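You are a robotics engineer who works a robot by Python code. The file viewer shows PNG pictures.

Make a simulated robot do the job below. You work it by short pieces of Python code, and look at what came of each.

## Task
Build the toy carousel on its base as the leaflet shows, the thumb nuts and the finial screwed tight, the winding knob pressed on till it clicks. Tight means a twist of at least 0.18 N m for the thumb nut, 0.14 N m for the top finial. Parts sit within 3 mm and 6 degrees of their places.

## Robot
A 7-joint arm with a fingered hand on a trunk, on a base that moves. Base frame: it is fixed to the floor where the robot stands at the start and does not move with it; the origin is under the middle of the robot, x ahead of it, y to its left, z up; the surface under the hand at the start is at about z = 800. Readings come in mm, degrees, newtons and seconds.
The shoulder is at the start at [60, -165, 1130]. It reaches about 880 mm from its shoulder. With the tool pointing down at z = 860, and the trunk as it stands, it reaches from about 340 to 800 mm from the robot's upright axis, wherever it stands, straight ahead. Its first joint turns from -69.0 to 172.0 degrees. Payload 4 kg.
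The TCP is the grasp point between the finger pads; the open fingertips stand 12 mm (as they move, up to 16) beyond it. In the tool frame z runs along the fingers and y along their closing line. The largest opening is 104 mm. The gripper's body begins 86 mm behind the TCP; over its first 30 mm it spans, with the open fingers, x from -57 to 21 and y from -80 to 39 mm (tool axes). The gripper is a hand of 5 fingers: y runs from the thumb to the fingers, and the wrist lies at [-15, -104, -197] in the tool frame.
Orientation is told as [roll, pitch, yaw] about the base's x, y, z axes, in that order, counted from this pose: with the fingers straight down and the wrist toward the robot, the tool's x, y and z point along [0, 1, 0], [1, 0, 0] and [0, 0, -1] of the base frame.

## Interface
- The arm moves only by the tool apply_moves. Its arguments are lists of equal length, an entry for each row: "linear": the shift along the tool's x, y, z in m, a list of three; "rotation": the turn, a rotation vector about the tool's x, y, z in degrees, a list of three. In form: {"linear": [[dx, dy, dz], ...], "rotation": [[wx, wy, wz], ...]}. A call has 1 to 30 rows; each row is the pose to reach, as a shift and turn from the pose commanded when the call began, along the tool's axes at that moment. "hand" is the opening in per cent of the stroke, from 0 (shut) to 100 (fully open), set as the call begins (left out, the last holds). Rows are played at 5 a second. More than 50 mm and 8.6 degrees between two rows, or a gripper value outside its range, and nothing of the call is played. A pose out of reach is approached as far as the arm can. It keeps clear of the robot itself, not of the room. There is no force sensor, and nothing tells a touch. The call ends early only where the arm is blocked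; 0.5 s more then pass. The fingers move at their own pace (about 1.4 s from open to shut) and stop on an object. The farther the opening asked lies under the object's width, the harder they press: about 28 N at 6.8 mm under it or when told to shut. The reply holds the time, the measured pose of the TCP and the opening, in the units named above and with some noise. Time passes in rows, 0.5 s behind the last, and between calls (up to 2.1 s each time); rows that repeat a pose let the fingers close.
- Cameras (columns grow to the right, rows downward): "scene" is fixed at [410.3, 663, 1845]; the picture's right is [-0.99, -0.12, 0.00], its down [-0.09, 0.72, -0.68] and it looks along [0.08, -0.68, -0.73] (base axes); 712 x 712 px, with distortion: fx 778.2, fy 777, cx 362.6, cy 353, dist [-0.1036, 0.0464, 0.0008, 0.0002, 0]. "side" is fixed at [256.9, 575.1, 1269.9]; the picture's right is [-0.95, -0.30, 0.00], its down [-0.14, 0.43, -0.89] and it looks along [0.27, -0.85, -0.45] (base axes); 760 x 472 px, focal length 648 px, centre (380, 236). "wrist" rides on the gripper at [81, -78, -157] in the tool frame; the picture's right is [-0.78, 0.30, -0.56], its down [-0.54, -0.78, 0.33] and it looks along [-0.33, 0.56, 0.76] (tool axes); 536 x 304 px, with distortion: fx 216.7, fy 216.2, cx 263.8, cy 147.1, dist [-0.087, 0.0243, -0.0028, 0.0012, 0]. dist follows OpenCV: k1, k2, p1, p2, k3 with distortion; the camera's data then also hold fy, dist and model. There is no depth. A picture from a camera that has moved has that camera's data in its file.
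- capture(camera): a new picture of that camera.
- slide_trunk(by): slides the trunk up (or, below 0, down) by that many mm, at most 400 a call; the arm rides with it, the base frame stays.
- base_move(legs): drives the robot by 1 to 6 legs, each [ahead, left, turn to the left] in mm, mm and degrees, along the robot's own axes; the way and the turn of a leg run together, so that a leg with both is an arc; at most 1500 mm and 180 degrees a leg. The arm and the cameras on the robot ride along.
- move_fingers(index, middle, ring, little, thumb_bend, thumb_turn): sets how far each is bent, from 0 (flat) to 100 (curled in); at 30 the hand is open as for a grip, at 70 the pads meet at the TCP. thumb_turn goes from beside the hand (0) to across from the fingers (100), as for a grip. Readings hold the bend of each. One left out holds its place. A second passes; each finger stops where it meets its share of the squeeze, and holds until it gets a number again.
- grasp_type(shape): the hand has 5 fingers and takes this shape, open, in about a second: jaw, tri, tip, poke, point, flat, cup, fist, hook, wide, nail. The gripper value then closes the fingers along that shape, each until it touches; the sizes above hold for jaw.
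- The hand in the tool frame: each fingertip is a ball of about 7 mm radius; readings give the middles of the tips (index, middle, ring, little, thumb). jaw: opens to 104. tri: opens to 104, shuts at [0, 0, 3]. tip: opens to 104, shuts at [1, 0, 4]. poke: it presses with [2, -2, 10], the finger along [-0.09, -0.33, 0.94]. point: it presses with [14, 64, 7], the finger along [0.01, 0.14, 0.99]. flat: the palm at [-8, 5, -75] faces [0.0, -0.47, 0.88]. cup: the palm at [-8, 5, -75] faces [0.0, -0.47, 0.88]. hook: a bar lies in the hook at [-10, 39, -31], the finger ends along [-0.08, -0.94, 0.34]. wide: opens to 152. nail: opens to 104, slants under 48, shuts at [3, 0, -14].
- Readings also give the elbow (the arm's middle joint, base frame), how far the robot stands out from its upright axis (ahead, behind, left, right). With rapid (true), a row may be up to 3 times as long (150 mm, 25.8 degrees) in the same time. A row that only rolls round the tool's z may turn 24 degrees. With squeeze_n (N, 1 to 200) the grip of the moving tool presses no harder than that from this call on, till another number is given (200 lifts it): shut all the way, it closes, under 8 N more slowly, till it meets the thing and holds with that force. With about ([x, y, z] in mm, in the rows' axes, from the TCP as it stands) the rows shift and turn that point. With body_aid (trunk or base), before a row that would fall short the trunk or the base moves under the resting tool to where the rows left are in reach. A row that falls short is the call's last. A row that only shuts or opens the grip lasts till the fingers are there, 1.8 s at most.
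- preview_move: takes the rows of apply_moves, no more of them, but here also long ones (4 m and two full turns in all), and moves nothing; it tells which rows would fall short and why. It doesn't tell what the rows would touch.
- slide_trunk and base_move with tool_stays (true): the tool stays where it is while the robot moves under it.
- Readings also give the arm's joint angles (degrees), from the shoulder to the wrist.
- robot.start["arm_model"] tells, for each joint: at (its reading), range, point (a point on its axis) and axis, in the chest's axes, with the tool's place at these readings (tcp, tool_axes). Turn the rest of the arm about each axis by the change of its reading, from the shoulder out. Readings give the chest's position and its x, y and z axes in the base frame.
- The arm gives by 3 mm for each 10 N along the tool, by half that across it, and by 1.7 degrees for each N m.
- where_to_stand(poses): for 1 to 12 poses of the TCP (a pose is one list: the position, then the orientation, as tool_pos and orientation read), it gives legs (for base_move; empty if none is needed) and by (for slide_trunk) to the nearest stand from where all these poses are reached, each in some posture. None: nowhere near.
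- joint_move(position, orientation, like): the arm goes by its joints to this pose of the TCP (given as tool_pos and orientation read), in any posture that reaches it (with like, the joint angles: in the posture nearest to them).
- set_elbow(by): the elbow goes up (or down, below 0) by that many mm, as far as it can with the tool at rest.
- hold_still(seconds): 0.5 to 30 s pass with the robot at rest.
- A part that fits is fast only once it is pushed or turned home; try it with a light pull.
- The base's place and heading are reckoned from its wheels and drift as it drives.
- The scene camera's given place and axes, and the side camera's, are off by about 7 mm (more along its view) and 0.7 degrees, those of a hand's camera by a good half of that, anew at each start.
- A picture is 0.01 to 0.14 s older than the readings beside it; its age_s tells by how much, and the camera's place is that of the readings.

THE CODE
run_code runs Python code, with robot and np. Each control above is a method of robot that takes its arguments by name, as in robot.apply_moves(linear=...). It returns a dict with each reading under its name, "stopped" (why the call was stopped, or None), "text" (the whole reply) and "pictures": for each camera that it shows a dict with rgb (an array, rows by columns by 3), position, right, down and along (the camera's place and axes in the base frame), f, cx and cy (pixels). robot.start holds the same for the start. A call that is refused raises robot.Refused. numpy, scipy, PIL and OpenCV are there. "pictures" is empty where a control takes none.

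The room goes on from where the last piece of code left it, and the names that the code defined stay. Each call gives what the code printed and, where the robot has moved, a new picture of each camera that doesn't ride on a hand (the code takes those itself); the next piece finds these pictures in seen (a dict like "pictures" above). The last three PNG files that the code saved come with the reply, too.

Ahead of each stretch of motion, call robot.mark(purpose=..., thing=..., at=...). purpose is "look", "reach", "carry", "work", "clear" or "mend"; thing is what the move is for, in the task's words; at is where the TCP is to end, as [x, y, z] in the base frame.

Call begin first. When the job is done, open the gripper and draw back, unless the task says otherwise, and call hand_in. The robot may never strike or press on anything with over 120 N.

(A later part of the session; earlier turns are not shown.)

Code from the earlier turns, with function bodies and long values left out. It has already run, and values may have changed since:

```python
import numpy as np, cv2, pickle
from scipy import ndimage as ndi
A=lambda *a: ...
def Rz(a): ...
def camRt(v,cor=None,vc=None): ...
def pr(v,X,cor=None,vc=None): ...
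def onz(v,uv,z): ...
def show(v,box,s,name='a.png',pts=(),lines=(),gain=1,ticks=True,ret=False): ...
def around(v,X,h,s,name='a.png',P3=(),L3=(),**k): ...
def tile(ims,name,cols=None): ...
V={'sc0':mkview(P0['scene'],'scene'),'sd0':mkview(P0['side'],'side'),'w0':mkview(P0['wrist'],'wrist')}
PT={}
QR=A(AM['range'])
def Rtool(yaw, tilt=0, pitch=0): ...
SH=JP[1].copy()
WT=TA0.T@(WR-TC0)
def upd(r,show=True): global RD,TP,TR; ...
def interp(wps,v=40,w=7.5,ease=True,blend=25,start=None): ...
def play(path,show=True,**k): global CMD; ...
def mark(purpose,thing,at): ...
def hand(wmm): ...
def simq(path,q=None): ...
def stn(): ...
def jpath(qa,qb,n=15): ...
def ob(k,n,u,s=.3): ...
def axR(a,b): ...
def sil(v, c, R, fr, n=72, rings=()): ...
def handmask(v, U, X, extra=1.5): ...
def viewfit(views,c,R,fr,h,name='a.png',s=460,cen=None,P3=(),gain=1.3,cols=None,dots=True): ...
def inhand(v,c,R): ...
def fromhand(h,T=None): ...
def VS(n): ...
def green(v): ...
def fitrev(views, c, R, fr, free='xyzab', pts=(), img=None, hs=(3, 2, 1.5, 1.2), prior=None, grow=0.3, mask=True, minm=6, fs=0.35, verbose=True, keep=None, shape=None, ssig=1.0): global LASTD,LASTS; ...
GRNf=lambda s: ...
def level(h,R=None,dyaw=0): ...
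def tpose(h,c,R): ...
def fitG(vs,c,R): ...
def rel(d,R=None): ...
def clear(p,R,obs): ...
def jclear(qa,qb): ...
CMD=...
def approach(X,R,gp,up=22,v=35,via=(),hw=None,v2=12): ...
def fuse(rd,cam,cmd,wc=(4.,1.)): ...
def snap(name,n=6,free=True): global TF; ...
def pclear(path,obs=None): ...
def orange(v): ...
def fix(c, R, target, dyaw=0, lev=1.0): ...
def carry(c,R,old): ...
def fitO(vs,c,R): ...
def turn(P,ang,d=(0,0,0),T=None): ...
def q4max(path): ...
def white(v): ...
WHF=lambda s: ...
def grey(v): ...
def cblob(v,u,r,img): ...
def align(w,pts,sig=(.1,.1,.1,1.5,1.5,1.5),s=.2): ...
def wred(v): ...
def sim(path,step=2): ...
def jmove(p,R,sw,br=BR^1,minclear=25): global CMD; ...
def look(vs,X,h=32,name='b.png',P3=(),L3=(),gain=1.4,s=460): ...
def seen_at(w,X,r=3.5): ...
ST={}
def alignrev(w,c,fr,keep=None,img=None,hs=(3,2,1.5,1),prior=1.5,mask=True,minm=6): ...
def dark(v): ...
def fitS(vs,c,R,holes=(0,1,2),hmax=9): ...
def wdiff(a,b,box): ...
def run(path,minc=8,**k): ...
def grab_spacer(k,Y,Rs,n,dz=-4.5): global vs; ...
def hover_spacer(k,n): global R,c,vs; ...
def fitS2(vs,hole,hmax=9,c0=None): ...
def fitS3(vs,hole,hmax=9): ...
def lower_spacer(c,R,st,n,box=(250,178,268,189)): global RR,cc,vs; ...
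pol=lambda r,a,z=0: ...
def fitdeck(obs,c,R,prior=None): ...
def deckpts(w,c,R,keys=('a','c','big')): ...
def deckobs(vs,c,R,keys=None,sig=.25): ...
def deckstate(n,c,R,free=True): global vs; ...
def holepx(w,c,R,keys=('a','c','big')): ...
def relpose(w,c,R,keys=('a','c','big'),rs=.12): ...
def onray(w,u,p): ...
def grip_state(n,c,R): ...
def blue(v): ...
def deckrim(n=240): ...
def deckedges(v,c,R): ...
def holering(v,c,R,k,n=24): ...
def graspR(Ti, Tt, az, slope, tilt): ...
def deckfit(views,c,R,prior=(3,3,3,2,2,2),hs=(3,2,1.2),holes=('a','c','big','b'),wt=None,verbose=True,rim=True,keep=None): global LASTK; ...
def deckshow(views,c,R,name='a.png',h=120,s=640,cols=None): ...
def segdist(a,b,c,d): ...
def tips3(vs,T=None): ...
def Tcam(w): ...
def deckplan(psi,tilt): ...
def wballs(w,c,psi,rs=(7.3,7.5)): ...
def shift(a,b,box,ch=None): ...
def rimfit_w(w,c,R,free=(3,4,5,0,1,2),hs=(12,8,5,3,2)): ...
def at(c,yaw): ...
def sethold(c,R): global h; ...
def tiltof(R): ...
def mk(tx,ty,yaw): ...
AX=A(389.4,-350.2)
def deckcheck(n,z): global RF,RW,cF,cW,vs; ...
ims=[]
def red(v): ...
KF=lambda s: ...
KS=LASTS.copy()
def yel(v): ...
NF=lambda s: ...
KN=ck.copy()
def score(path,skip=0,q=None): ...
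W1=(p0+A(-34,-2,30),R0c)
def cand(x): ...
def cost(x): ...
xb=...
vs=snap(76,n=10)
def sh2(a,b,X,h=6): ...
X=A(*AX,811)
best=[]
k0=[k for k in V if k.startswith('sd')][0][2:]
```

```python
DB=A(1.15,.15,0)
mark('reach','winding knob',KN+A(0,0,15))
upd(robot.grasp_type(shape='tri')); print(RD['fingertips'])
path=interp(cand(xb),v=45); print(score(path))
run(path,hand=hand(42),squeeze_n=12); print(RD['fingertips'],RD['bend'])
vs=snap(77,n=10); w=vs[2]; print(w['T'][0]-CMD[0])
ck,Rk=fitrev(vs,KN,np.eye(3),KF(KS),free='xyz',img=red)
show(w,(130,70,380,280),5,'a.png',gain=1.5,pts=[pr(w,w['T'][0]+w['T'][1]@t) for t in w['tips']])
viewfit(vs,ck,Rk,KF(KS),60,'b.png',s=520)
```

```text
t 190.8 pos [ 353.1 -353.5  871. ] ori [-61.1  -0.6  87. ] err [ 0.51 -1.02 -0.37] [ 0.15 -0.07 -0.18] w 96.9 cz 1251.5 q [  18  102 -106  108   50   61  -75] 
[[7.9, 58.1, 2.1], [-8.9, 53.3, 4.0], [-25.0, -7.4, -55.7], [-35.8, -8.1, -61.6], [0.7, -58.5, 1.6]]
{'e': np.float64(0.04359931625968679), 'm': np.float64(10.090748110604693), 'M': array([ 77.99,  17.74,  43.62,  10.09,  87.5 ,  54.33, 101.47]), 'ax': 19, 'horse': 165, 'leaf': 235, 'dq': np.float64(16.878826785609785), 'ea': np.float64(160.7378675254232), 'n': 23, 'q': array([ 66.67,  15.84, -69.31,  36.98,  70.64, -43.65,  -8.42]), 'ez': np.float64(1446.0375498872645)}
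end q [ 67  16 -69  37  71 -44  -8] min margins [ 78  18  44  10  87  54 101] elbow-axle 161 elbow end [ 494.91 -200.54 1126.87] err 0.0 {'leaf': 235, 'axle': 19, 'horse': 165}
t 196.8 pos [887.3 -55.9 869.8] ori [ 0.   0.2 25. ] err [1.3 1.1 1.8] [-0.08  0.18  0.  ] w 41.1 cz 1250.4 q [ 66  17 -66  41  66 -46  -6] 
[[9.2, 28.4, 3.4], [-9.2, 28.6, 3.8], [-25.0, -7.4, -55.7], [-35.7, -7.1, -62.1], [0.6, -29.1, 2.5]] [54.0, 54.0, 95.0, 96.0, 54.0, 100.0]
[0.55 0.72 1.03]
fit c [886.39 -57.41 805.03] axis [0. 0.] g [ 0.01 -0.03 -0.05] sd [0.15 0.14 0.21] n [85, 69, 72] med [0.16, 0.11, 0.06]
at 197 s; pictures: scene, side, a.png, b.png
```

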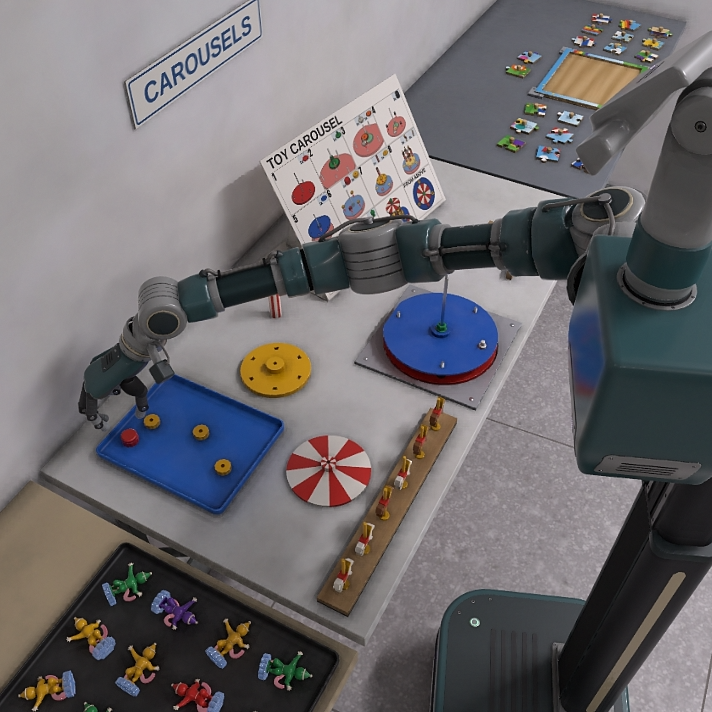

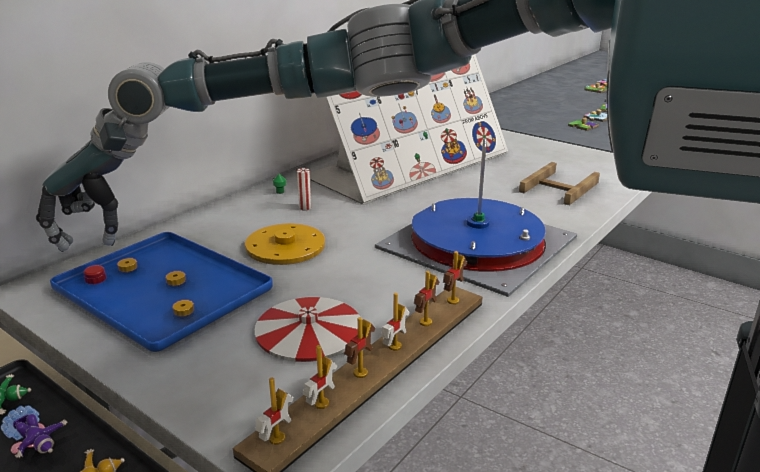

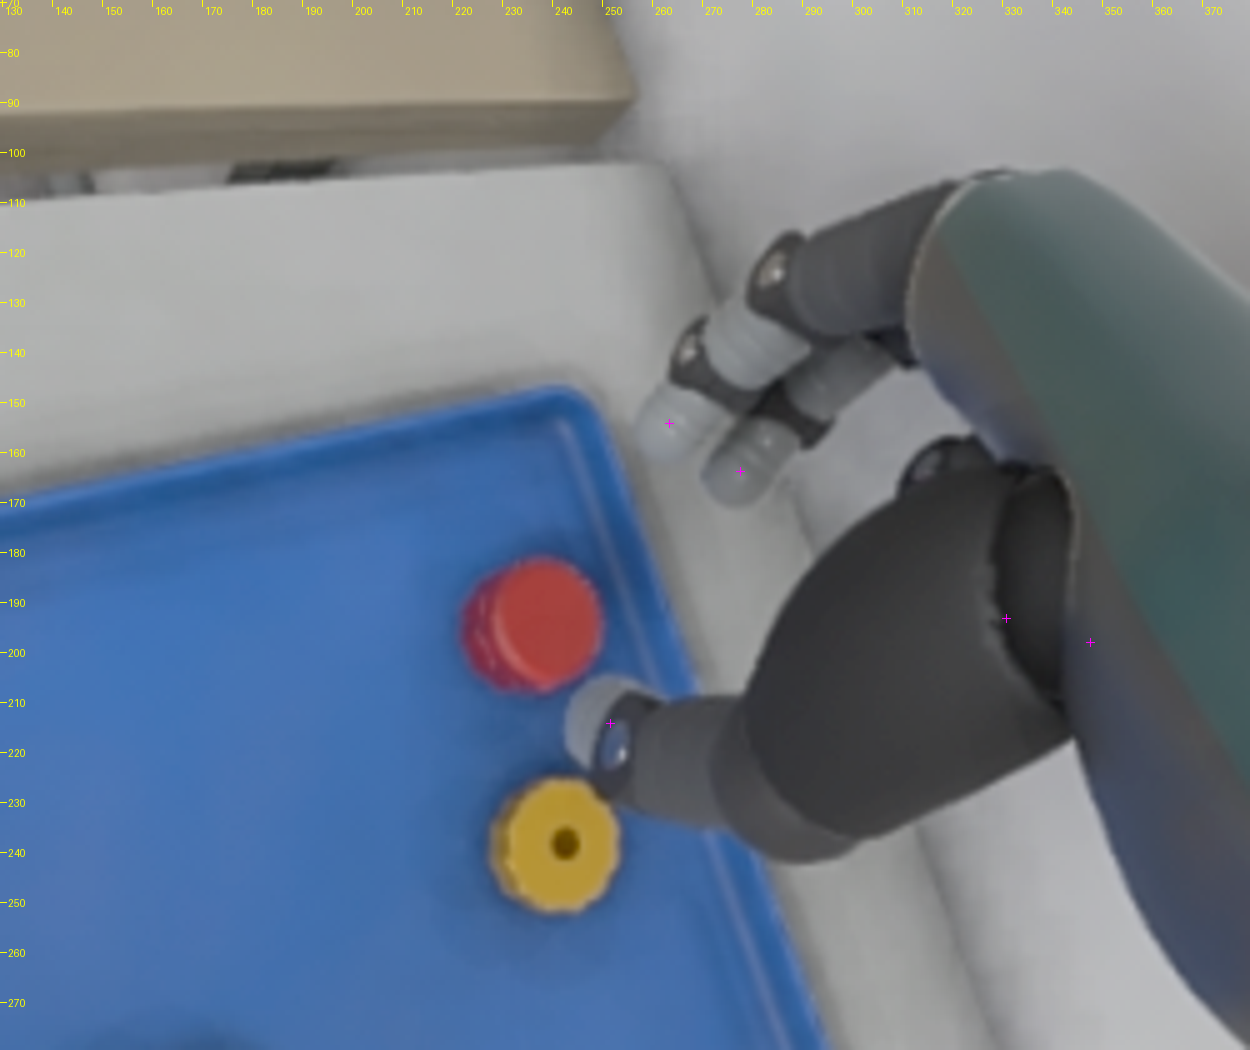

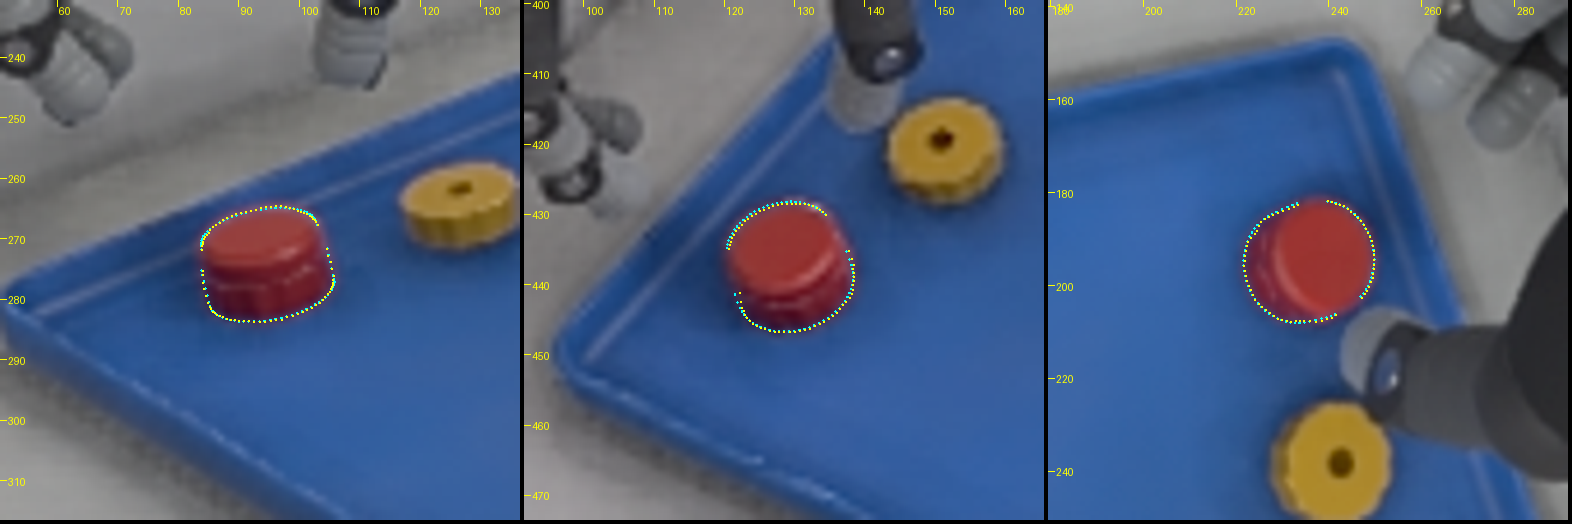

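```python
KN=ck.copy(); nrm=A(.933,-.36)
for u,z in (((250,178),806),((264,222),806),((258,168),816),((274,215),816)):
    X=onz(w,A(u),z); print(u,X,(X-KN)[:2]@nrm)
cn1,_=fitrev(vs,A(859,-94.4,808.8),np.eye(3),NF([12.7,8.7]),free='xyz',img=yel,mask=False)
for yaw in (25,30,35,40,45):
    R=Rtool(yaw,0); p=KN+A(0,0,11+3.2)-R@A(0,.6,0); T=[p+R@A(t) for t in ((9.2,24.5,3.5),(-9.2,24.5,3.5),(.6,-24.5,2.5))]
    print(yaw,'wall',round((T[1]-KN)[:2]@nrm+7.5,1),'nut',round(np.linalg.norm((T[2]-cn1)[:2])-12.7-7.6,1))
sim(interp([(KN+A(0,0,30),Rtool(35,0)),(KN+A(0,0,14),Rtool(35,0))]))
```

```text
(250, 178) [917.74 -55.17 806.  ] 28.44357714328835
(264, 222) [ 897.09 -105.45  806.  ] 27.275745303541537
(258, 168) [928.95 -50.83 816.  ] 37.33192296337855
(274, 215) [ 907.7  -105.12  816.  ] 37.05589602496277
fit c [859.72 -95.05 808.67] axis [0. 0.] g [-0.   -0.12 -0.17] sd [0.15 0.17 0.22] n [82, 78, 78] med [0.08, 0.14, 0.21] 
25 wall 30.7 nut 7.5
30 wall 29.7 nut 5.7
35 wall 28.5 nut 4.1
40 wall 27.1 nut 2.8
45 wall 25.6 nut 1.7
end q [ 67   3 -56   7  84 -42 -49] min margins [103  26  83   5  80  71 123] elbow-axle 237 elbow end [ 509.42 -126.83 1129.74] err 0.1 {'leaf': 318, 'axle': 422, 'horse': 312}
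at 197 s; pictures: none, as the robot has not moved
```

```python
R=Rtool(26,0); e=w['T'][0]-CMD[0]; pg=KN+A(0,0,11.3+3.2)-R@A(0,.9,0)-e*.7
path=interp([(pg+A(0,0,16),R)],v=14,ease=False)+interp([(pg,R)],v=7,start=(pg+A(0,0,16),R))
run(path,hand=hand(35))
vs=snap(78,n=8); w=vs[2]; print(w['T'][0]-CMD[0],RD['fingertips'])
ck,Rk=fitrev(vs,KN,np.eye(3),KF(KS),free='xyz',img=red); print(inhand(w,ck,Rk)[0])
viewfit(vs,ck,Rk,KF(KS),45,'b.png',s=520)
```

```text
end q [ 63  11 -64  28  71 -40 -19] min margins [105  34  82  26  93  71 153] elbow-axle 232 elbow end [ 495.01 -173.62 1105.35] err 0.0 {'leaf': 326, 'axle': 417, 'horse': 310}
t 199.4 pos [884.7 -58.3 818.9] ori [-0.1 -0.3 26. ] err [-0.5   0.01  0.09] [ 0.04 -0.31 -0.  ] w 35.4 cz 1250.4 q [ 62  12 -63  30  70 -40 -17] 
[-0.33 -0.31  0.02] [[9.5, 24.2, 3.9], [-8.0, 25.1, 4.3], [-25.0, -7.4, -55.7], [-35.7, -7.1, -62.1], [0.7, -25.5, 2.5]]
fit c [885.25 -55.94 806.28] axis [0. 0.] g [-0.02 -0.11 -0.19] sd [0.17 0.13 0.21] n [79, 69, 70] med [0.17, 0.2, 0.18] 
[ 2.24  1.48 12.56]
at 199 s; pictures: scene, side, b.png
```

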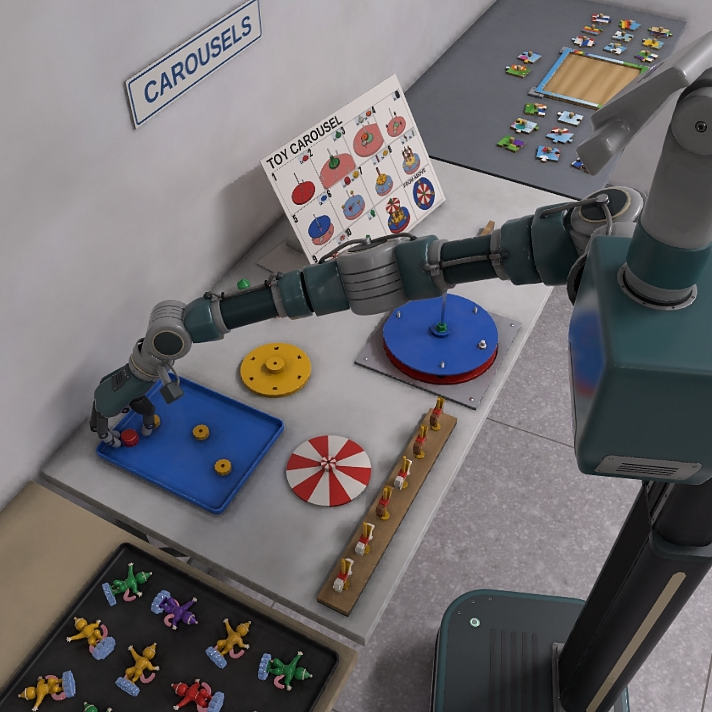

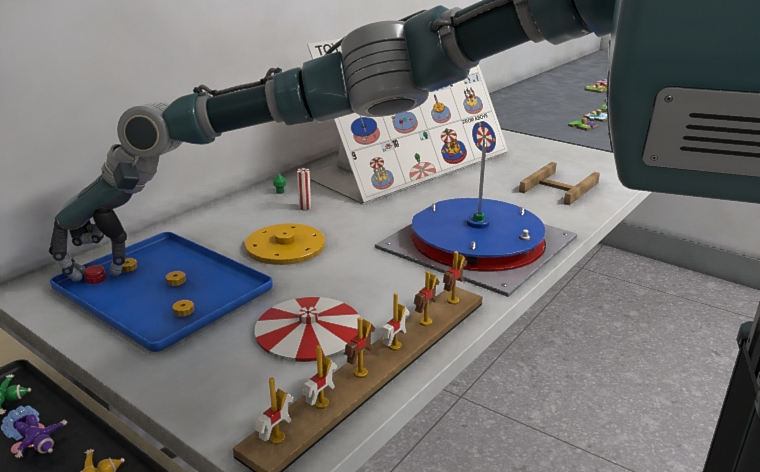

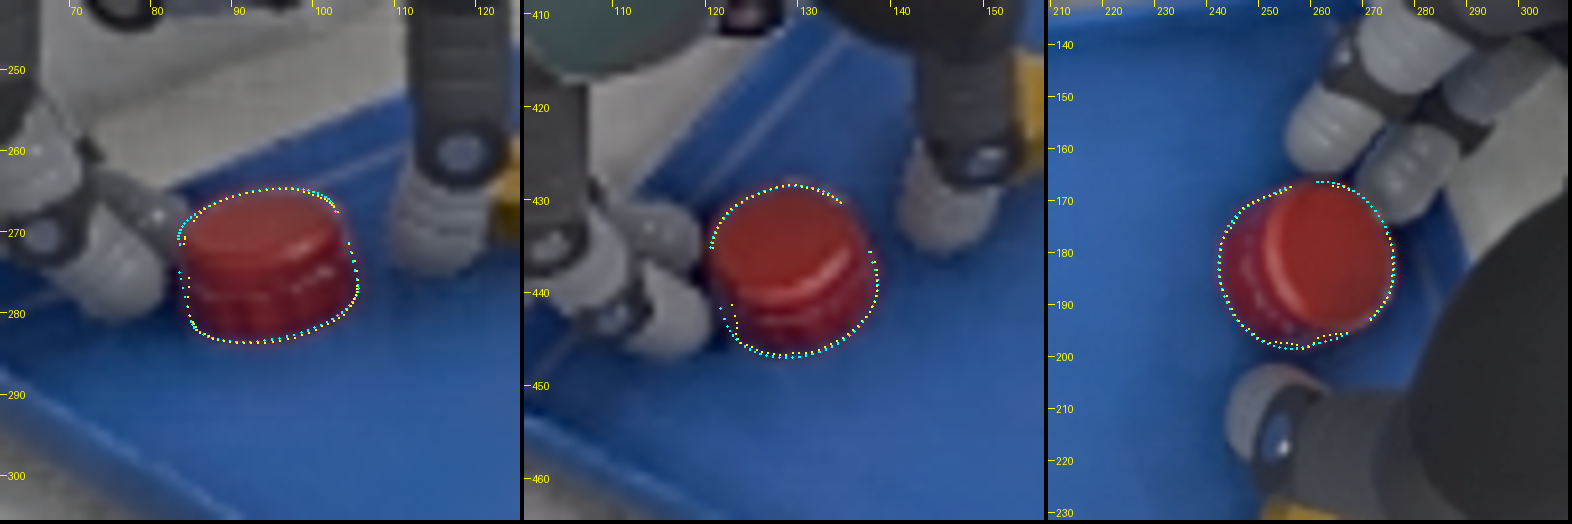

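```python
play([CMD]*4,hand=0,squeeze_n=14); print(RD['fingertips'],RD['bend'])
mark('carry','winding knob',(314.5,-322.2,850))
play(interp([(CMD[0]+A(-2,0,8),CMD[1]),(CMD[0]+A(-25,-8,45),CMD[1])],v=16)); print(RD['fingertips'],RD['bend'])
vs=snap(79,n=10); w=vs[2]; p,Rt=w['T']
ck,Rk=fitrev(vs,p+Rt@A(.5,1,13.5),np.eye(3),KF(KS),free='xyzab',img=red,mask=False,prior=(2,2,2,4,4)); hk=inhand(w,ck,Rk); print(hk[0],hk[1][:,2])
viewfit(vs,ck,Rk,KF(KS),40,'b.png',s=520)
```

```text
t 201.1 pos [884.7 -58.2 818.8] ori [ 0.  -0.3 26. ] err [-0.5   0.11 -0.01] [ 0.13 -0.27  0.  ] w 18.9 cz 1250.4 q [ 62  12 -63  30  70 -40 -17] 
[[9.6, 15.9, 3.7], [-8.5, 17.1, 2.3], [-24.9, -7.2, -62.1], [-35.7, -6.8, -67.8], [-0.9, -18.3, 3.9]] [63.0, 63.0, 99.0, 100.0, 63.0, 100.0]
t 203.3 pos [859.  -66.1 861.7] ori [ 0.  -0.2 26. ] err [-1.2   0.21 -2.11] [ 0.09 -0.18  0.  ] w 18.8 cz 1251.8 q [ 62  23 -67  52  64 -46  -1] 
[[9.6, 15.9, 3.7], [-8.4, 15.9, 3.7], [-25.3, -3.5, -65.7], [-36.6, -6.3, -70.5], [-0.3, -16.9, 3.0]] [62.0, 63.0, 100.0, 100.0, 63.0, 100.0]
fit c [860.76 -66.41 846.86] axis [-2.92  1.67] g [-0.33 -0.16  0.27] sd [0.29 0.25 0.21 1.48 1.68] n [86, 61, 67] med [0.21, 0.2, 0.27] 
[-0.47  0.46 16.09] [ 0.05 -0.03 -1.  ]
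at 203 s; pictures: scene, side, b.png
```

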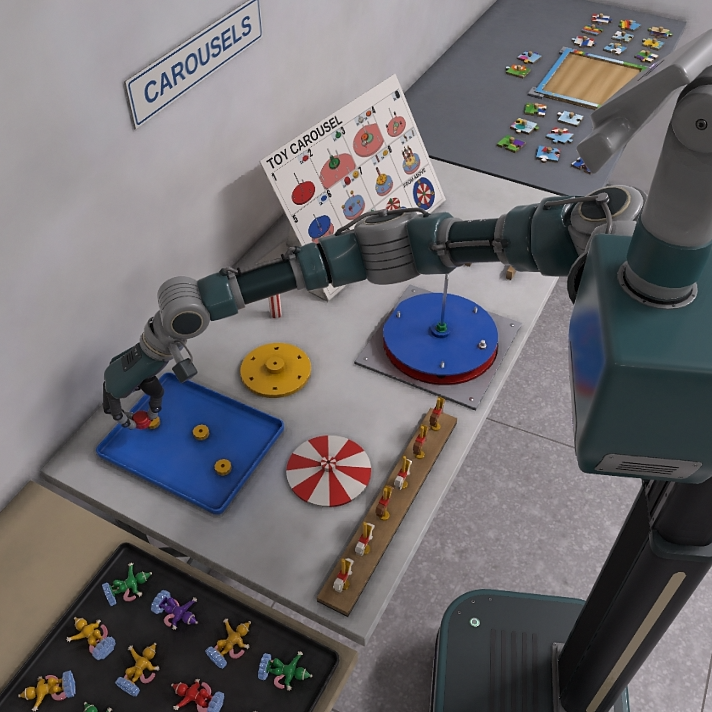

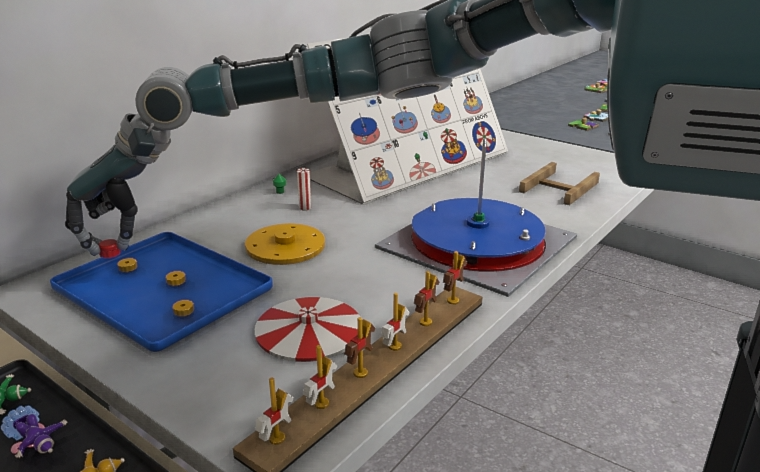

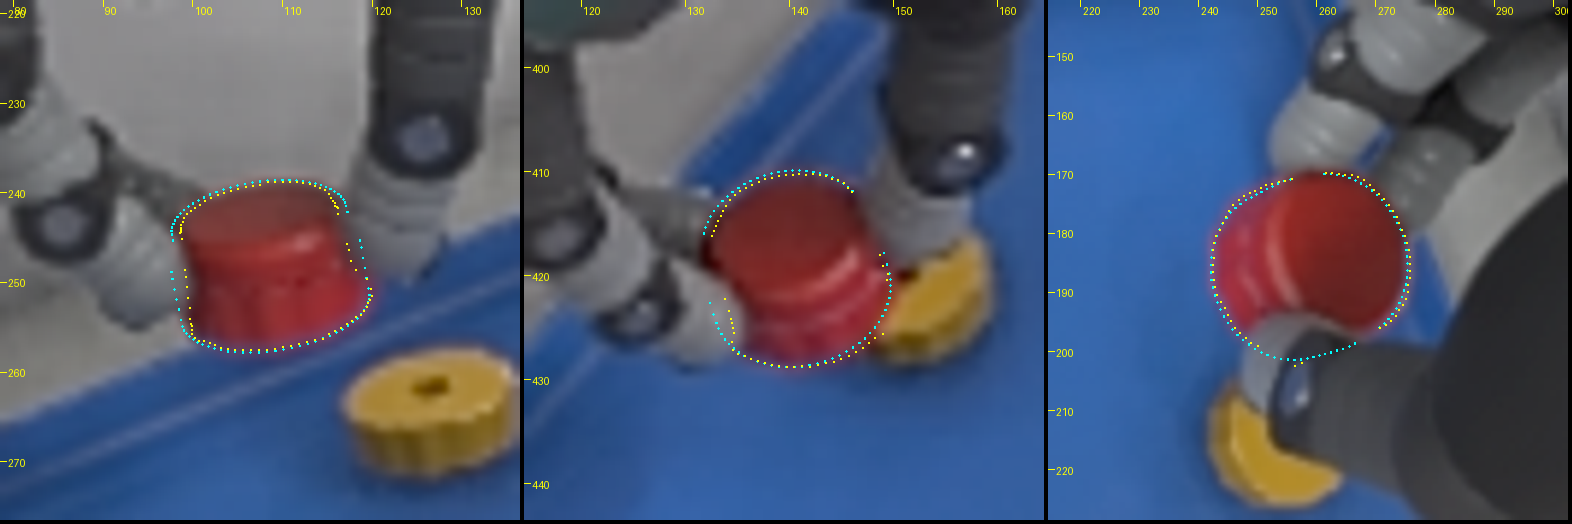

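```python
SHF=A(313.4,-322.3,845.3)+DB
R=Rtool(68,0); hk0=A(0,.5,15.3); ph=SHF+A(0,0,13)-R@hk0
W=[(A(600,-170,935),Rtool(42,0)),(A(410,-230,930),Rtool(60,0)),(A(325,-290,905),Rtool(68,0)),(ph,R)]
path=interp(W,v=45); s=score(path); print(s)
assert s['ax']>=18 and s['m']>=4 and s['ea']>150 and s['horse']>15
run(path)
vs=snap(80,n=12); w=vs[2]; p,Rt=w['T']; print(p-CMD[0],RD['fingertips'])
ck,Rk=fitrev(vs,p+Rt@hk0,np.eye(3),KF(KS),free='xyzab',img=red,mask=False,prior=(2,2,2,4,4)); hk=inhand(w,ck,Rk); print(hk[0],hk[1][:,2])
ims=viewfit(vs,ck,Rk,KF(KS),42,None,s=540,cen=SHF+A(0,0,8),P3=[SHF]); tile(ims,'b.png')
show(w,(130,70,380,290),4,'a.png',gain=1.5)
```

```text
{'e': np.float64(0.037709370983304034), 'm': np.float64(10.819131209828925), 'M': array([104.32,  31.69,  41.63,  10.82,  24.93,  65.18,  61.69]), 'ax': 32, 'horse': 70, 'leaf': 260, 'dq': np.float64(20.243934982986588), 'ea': np.float64(143.77704626427365), 'n': 16, 'q': array([  51.94,  114.17, -105.37,  120.13,  139.07,  -34.45, -110.31]), 'ez': np.float64(1338.31548884838)}
Traceback (most recent call last):
  File "code145", line 5, in <module>
    assert s['ax']>=18 and s['m']>=4 and s['ea']>150 and s['horse']>15
           ^^^^^^^^^^^^^^^^^^^^^^^^^^^^^^^^^^^^^^^^^^^^^^^^^^^^^^^^^^^
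AssertionError
at 203 s; pictures: none, as the robot has not moved
```

```python
def segpt(a,b,p): d=b-a; t=np.clip((p-a)@d/(d@d),0,1); return np.linalg.norm(a+t*d-p)
AXT=A(390.5,-350,973)
def score(path,skip=0,q=None):
    r=simq(path,q); Q=A([x[0] for x in r]); e=max(x[1] for x in r); M=np.minimum(Q-QR[:,0],QR[:,1]-Q).min(0); El=A([x[2] for x in r])
    pc=pclear(path[skip:]); dq=np.abs(np.diff(Q,axis=0)).max() if len(Q)>1 else 0; sh=A(RD['chest position'])+SH
    fa=min(min(segpt(el,p+R@WT,AXT),segpt(el,sh,AXT)) for el,(p,R) in zip(El,path))
    return dict(e=round(float(e),2),m=round(float(M.min()),1),M=np.round(M).astype(int),ax=pc['axle'],horse=pc['horse'],leaf=pc['leaf'],dq=round(float(dq)),fa=round(fa),n=len(path),q=np.round(Q[-1]).astype(int),ez=round(El[:,2].max()))
s=score(path); print(s)
assert s['fa']>100
run(path)
vs=snap(80,n=12); w=vs[2]; p,Rt=w['T']; print(p-CMD[0],RD['fingertips'])
ck,Rk=fitrev(vs,p+Rt@hk0,np.eye(3),KF(KS),free='xyzab',img=red,mask=False,prior=(2,2,2,4,4)); hk=inhand(w,ck,Rk); print(hk[0],hk[1][:,2])
ims=viewfit(vs,ck,Rk,KF(KS),42,None,s=540,cen=SHF+A(0,0,8),P3=[SHF]); tile(ims,'b.png')
show(w,(130,70,380,290),4,'a.png',gain=1.5)
```

```text
{'e': 0.04, 'm': 10.8, 'M': array([104,  32,  42,  11,  25,  65,  62]), 'ax': 32, 'horse': 70, 'leaf': 260, 'dq': 20, 'fa': 144, 'n': 16, 'q': array([  52,  114, -105,  120,  139,  -34, -110]), 'ez': 1338}
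end q [  52  114 -105  120  139  -34 -110] min margins [104  32  42  11  25  65  62] elbow-axle 144 elbow end [  91.32 -442.48 1322.62] err 0.0 {'leaf': 260, 'axle': 32, 'horse': 70}
t 207.5 pos [ 314.3 -321.3  874. ] ori [ 0.  -0.1 67.9] err [-0.06  1.31  0.4 ] [ 0.09 -0.04 -0.1 ] w 18.5 cz 1252.0 q [  54  114 -106  121  136  -34 -107] 
[-0.09  0.87  0.36] [[9.6, 15.9, 3.7], [-8.4, 15.9, 3.7], [-25.3, -3.5, -65.7], [-36.6, -6.3, -70.5], [-0.3, -16.9, 3.0]]
fit c [ 314.41 -321.02  858.1 ] axis [ 0.98 -1.44] g [ 0.01  0.23 -0.02] sd [0.22 0.25 0.16 1.4  1.43] n [67, 43, 69] med [0.15, 0.53, 0.19] 
[ 0.15  0.71 15.86] [-0.03 -0.02 -1.  ]
at 208 s; pictures: scene, side, b.png, a.png
```

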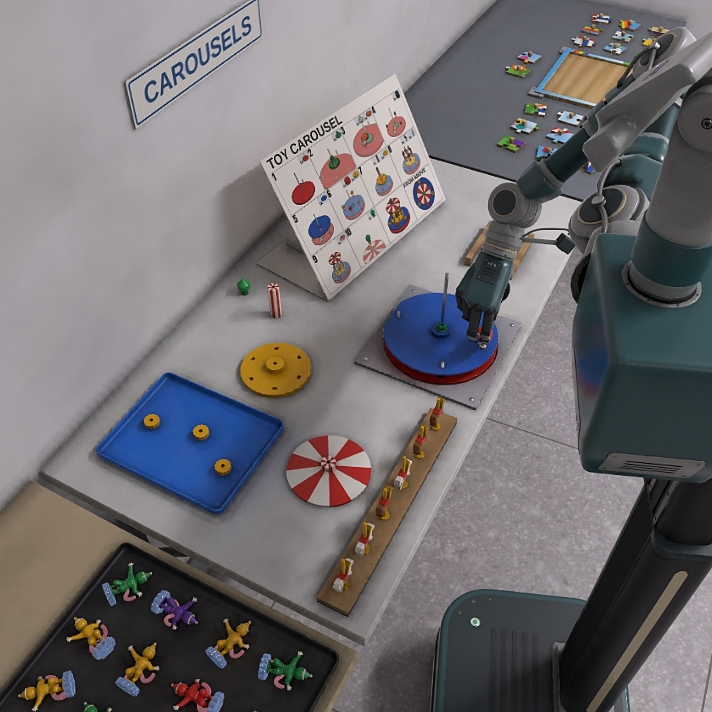

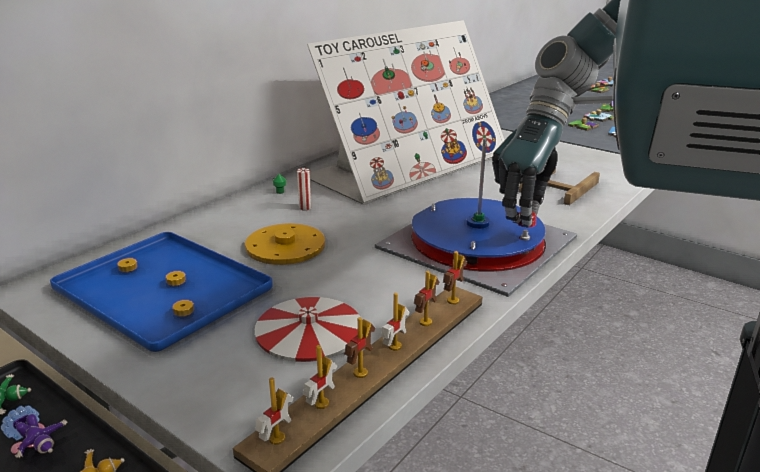

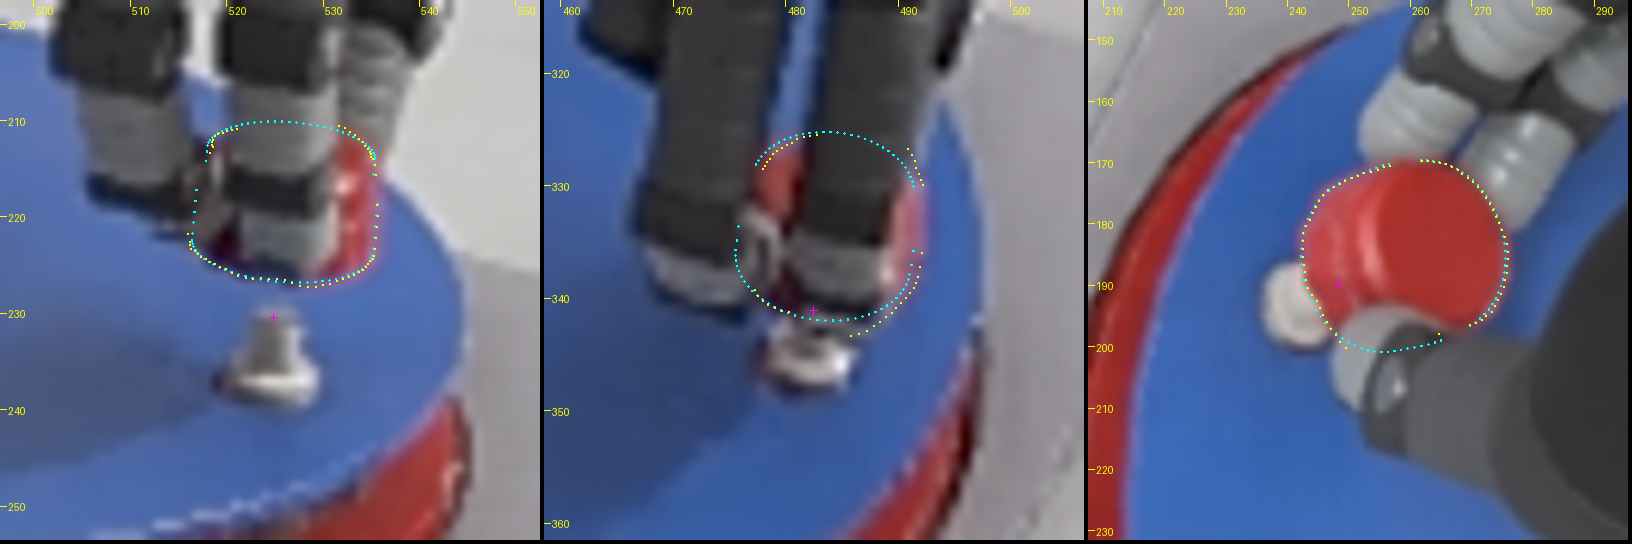

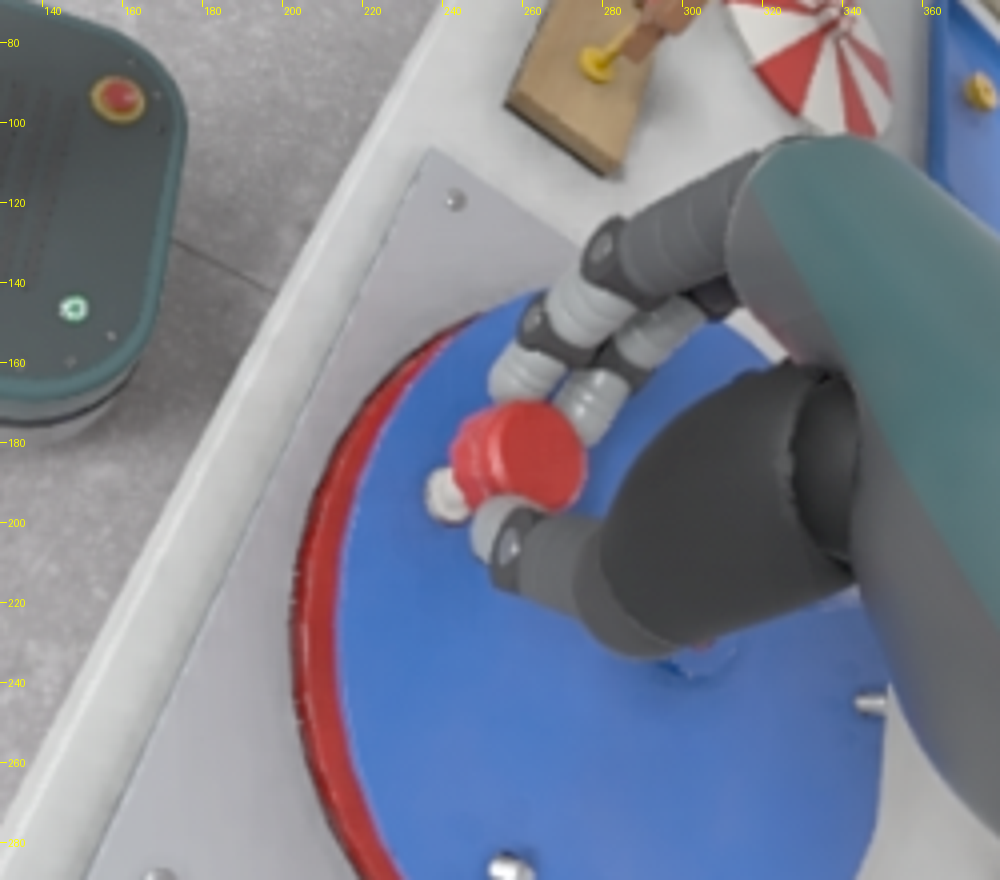

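```python
def wht(v): a=v['rgb'].astype(float); return a[...,1]
SF=[(6.6,-12.3,6.6,-9.),(4,-9.,4,0)]
def keepS(v,L,U,N):
    r=ndi.map_coordinates(red(v),[(U+2*N)[:,1],(U+2*N)[:,0]],order=1); r2=ndi.map_coordinates(red(v),[(U-1.5*N)[:,1],(U-1.5*N)[:,0]],order=1)
    return (r<-25)&(r2<25)
def wr(v): a=v['rgb'].astype(float); return a[...,0]-.45*a[...,2]
cs0,_=fitrev([V['sd79'],V['sc79']],SHF,np.eye(3),SF,free='xy',img=wr,mask=False,keep=keepS,hs=(2,1.5,1.2))
cs,_=fitrev([V['sd79'],V['sc79'],vs[2]],SHF,np.eye(3),SF,free='xy',img=wr,mask=False,keep=keepS,hs=(2,1.5,1.2))
ims=viewfit([V['sd79'],V['sc79'],vs[2]],cs,np.eye(3),SF,16,None,s=400,cen=SHF-A(0,0,6))
csw,_=fitrev([vs[2]],SHF,np.eye(3),SF,free='xy',img=wr,mask=False,keep=keepS,hs=(2,1.5,1.2))
def keepK(v,L,U,N):
    Ui=U-1.6*N; return ndi.map_coordinates(red(v),[Ui[:,1],Ui[:,0]],order=1)>25
KSf=lambda s:KF(KS)
ckw,Rkw=fitrev([vs[2]],p+Rt@A(0,.5,15.5),np.eye(3),KF(KS),free='xy',img=red,mask=False,keep=keepK)
ck2,Rk2=fitrev([vs[2],V['sd80']],ck,np.eye(3),KF(KS),free='xyzab',img=red,mask=False,keep=keepK,prior=(2,2,1,3,3))
ims+=viewfit([vs[2],V['sd80']],ck2,Rk2,KF(KS),22,None,s=400); tile(ims,'a.png',3)
```

```text
fit c [ 314.04 -323.81  845.3 ] axis [0. 0.] g [-0.35 -0.29] sd [0.14 0.24] n [95, 88] med [0.17, 0.27] 
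fit c [ 314.   -323.57  845.3 ] axis [0. 0.] g [-0.3  -0.33  0.19] sd [0.12 0.14] n [95, 88, 40] med [0.18, 0.23, 0.2] 
fit c [ 313.95 -323.55  845.3 ] axis [0. 0.] g [0.18] sd [0.3  0.21] n [40] med [0.2] 
fit c [ 314.49 -321.38  858.46] axis [0. 0.] g [0.01] sd [0.13 0.15] n [65] med [0.21] 
fit c [ 314.49 -321.12  857.95] axis [ 2.65 -0.57] g [0.03 0.13] sd [0.24 0.28 0.26 1.64 1.74] n [67, 30] med [0.21, 0.09]
at 208 s; pictures: a.png
```

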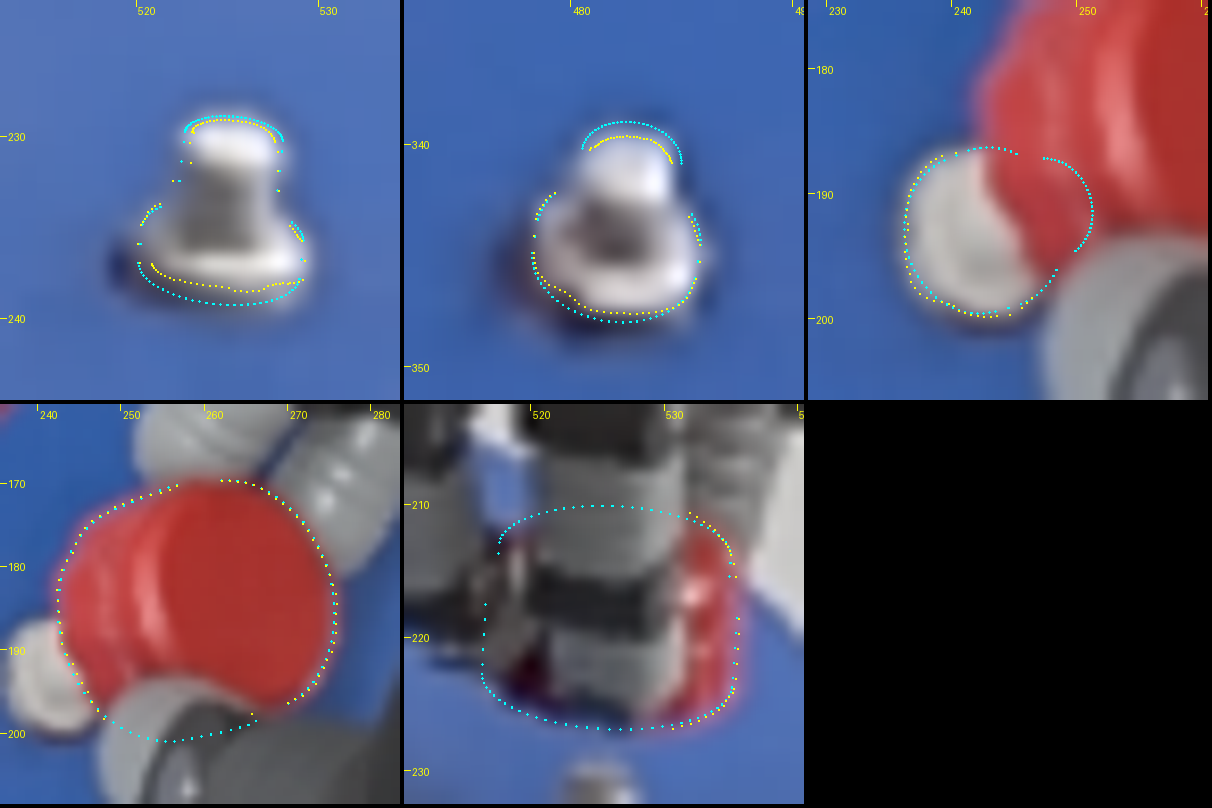

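```python
SHF=A(314.0,-323.4,845.3)
p0=CMD[0]+A(-.5,-2.1,0)
play([(p0+A(0,0,-4),CMD[1]),(p0+A(0,0,-8),CMD[1]),(p0+A(0,0,-11),CMD[1])],squeeze_n=28)
vs=snap(81,n=12); w=vs[2]; p,Rt=w['T']; print(p-CMD[0],RD['fingertips'])
ckw,Rkw=fitrev([vs[2]],p+Rt@A(0,.5,15.6),np.eye(3),KF(KS),free='xy',img=red,mask=False,keep=keepK)
ck2,Rk2=fitrev([vs[2],vs[0]],ckw,np.eye(3),KF(KS),free='xyzab',img=red,mask=False,keep=keepK,prior=(2,2,1,3,3))
ims=viewfit(vs,ck2,Rk2,KF(KS),28,None,s=520,cen=SHF+A(0,0,4),P3=[SHF]); tile(ims,'a.png',3)
```

```text
t 208.6 pos [ 314.4 -325.1  861.2] ori [ 0.  -0.1 67.8] err [ 0.54 -0.39 -1.4 ] [ 0.09 -0.04 -0.2 ] w 15.2 cz 1252.0 q [  55  113 -108  120  137  -34 -109] 
[ 0.05  0.19 -0.58] [[12.3, 14.6, 4.1], [-11.0, 14.2, 2.9], [-25.5, -3.4, -64.8], [-37.0, -4.3, -70.2], [-2.2, -14.6, 2.1]]
fit c [ 313.06 -322.35  846.42] axis [0. 0.] g [0.02] sd [0.13 0.15] n [67] med [0.25] 
fit c [ 312.13 -322.34  847.16] axis [ 2.03 -1.54] g [-0.15  0.13] sd [0.32 0.26 0.32 1.78 1.94] n [69, 37] med [0.23, 0.26]
at 209 s; pictures: scene, side, a.png
```

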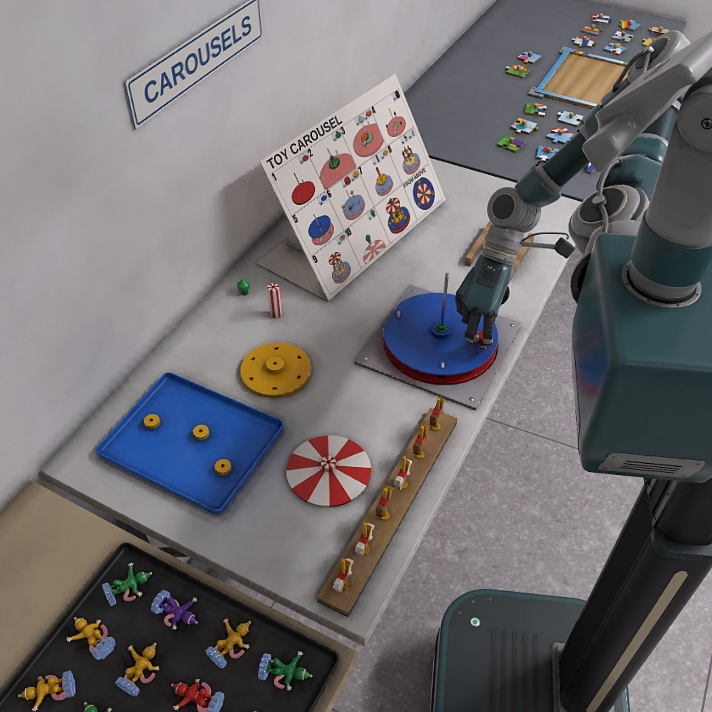

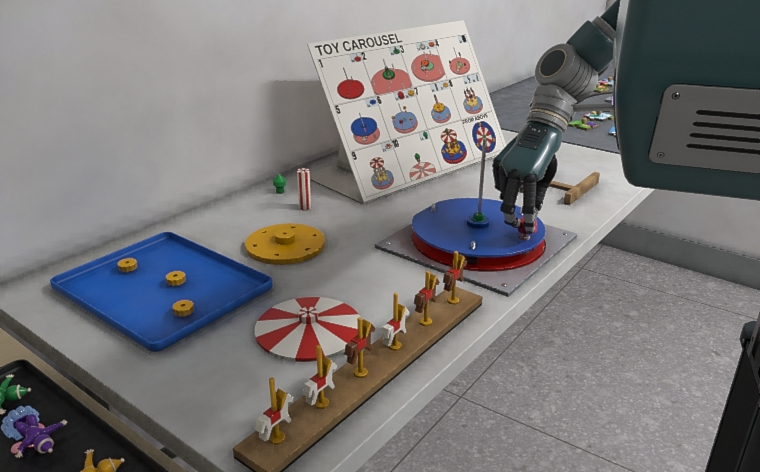

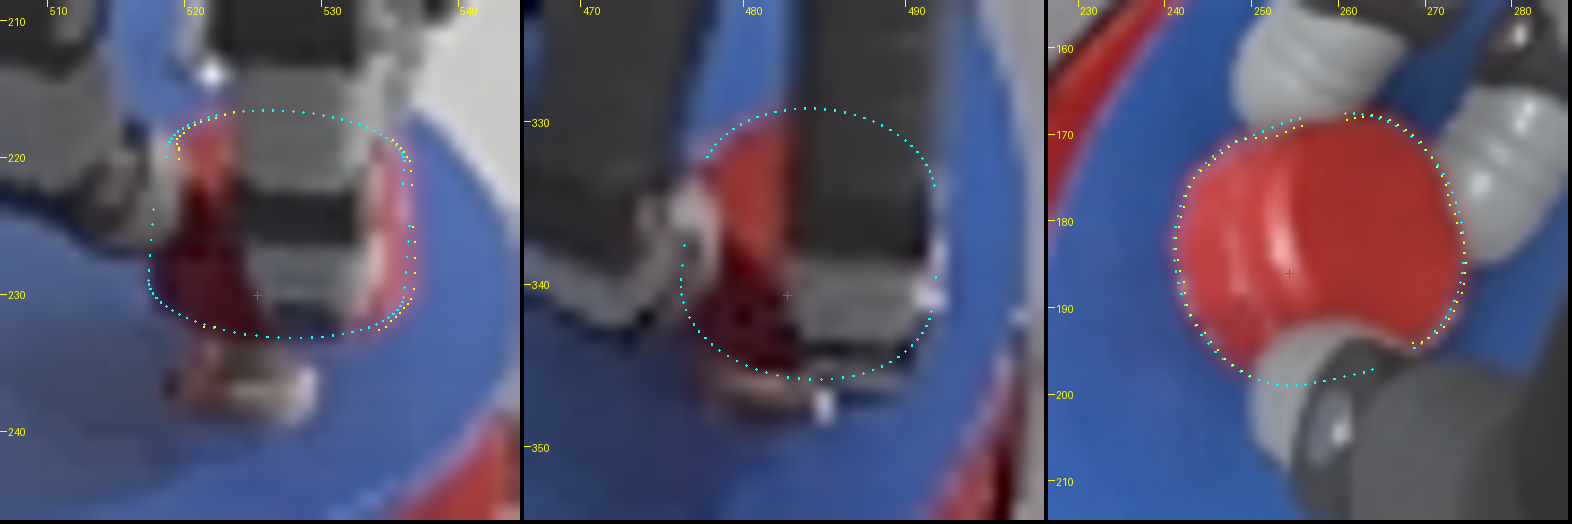

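```python
vs=snap(82,n=12); w=vs[2]; p,Rt=w['T']
for nm,box in dict(knob=(240,168,275,192),thumb=(250,196,266,212),index=(247,156,266,168),mid=(272,168,286,186)).items(): print(nm,shift(V['w81'],V['w82'],box),shift(V['w80'],V['w82'],box))
print(sh2('sd80','sd82',SHF-A(0,0,11),4),sh2('sd80','sd82',ST['stA']),sh2('sd80','sd82',A(*AX,968)))
tile([around(V[k],SHF+A(0,0,6),22,14,ret=True,gain=1.4) for k in ('sd80','sd82')],'a.png')
```

```text
knob (array([-0., -0.]), 0.02) (array([ 0.2, -0.8]), 0.86)
thumb (array([0., 0.]), 0.01) (array([ 2.43, -2.39]), 0.17)
index (array([0., 0.]), 0.01) (array([-3.86, -1.09]), 0.19)
mid (array([ 0., -0.]), 0.01) (array([1.59, 3.64]), 0.33)
(array([0.91, 0.27]), 0.75) (array([ 0.02, -0.01]), 0.16) (array([-0.01, -0.  ]), 0.03)
at 209 s; pictures: a.png
```

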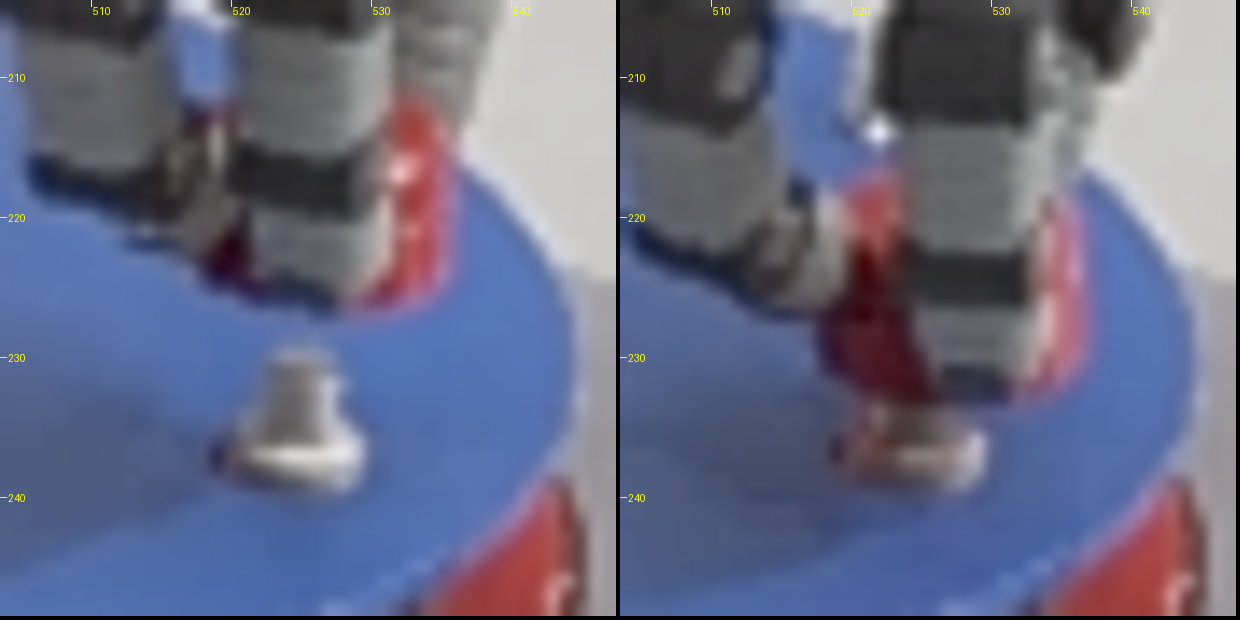

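```python
play([(CMD[0]+A(1.3,-1.6,0),CMD[1])],squeeze_n=26)
vs=snap(83,n=12); w=vs[2]; p,Rt=w['T']; print(p-CMD[0],RD['fingertips'])
for nm,box in dict(thumb=(250,196,266,212),index=(247,156,266,168),mid=(272,168,286,186)).items(): print(nm,shift(V['w82'],V['w83'],box))
ckw,Rkw=fitrev([vs[2]],p+Rt@A(1.6,1.7,15.4),np.eye(3),KF(KS),free='xy',img=red,mask=False,keep=keepK); print('rel CMD',ckw-p+CMD[0])
ck2,Rk2=fitrev([vs[2],vs[0]],ckw,np.eye(3),KF(KS),free='xyzab',img=red,mask=False,keep=keepK,prior=(2,2,1,3,3))
ims=viewfit(vs,ck2,Rk2,KF(KS),28,None,s=520,cen=SHF+A(0,0,4),P3=[SHF]); tile(ims,'a.png',3)
```

```text
t 209.3 pos [ 315.7 -325.8  861.9] ori [ 0.  -0.1 67.9] err [ 0.54  0.51 -0.7 ] [ 0.09 -0.04 -0.1 ] w 16.0 cz 1252.0 q [  55  113 -108  119  137  -34 -109] 
[ 0.21  0.52 -0.3 ] [[10.2, 16.8, 3.9], [-10.2, 12.8, 3.4], [-25.2, -4.4, -66.3], [-36.6, -5.0, -70.6], [3.4, -16.4, 3.2]]
thumb (array([-4.5, -0.8]), 0.3)
index (array([ 3.48, -0.33]), 0.25)
mid (array([-2.02, -0.33]), 0.17)
fit c [ 311.78 -323.61  846.9 ] axis [0. 0.] g [0.01] sd [0.14 0.17] n [64] med [0.28] 
rel CMD [ 311.57 -324.12  847.2 ]
fit c [ 311.63 -323.36  846.64] axis [ 2.97 -1.3 ] g [0.02 0.03] sd [0.24 0.27 0.24 1.62 1.85] n [66, 36] med [0.21, 0.16]
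at 209 s; pictures: scene, side, a.png
```

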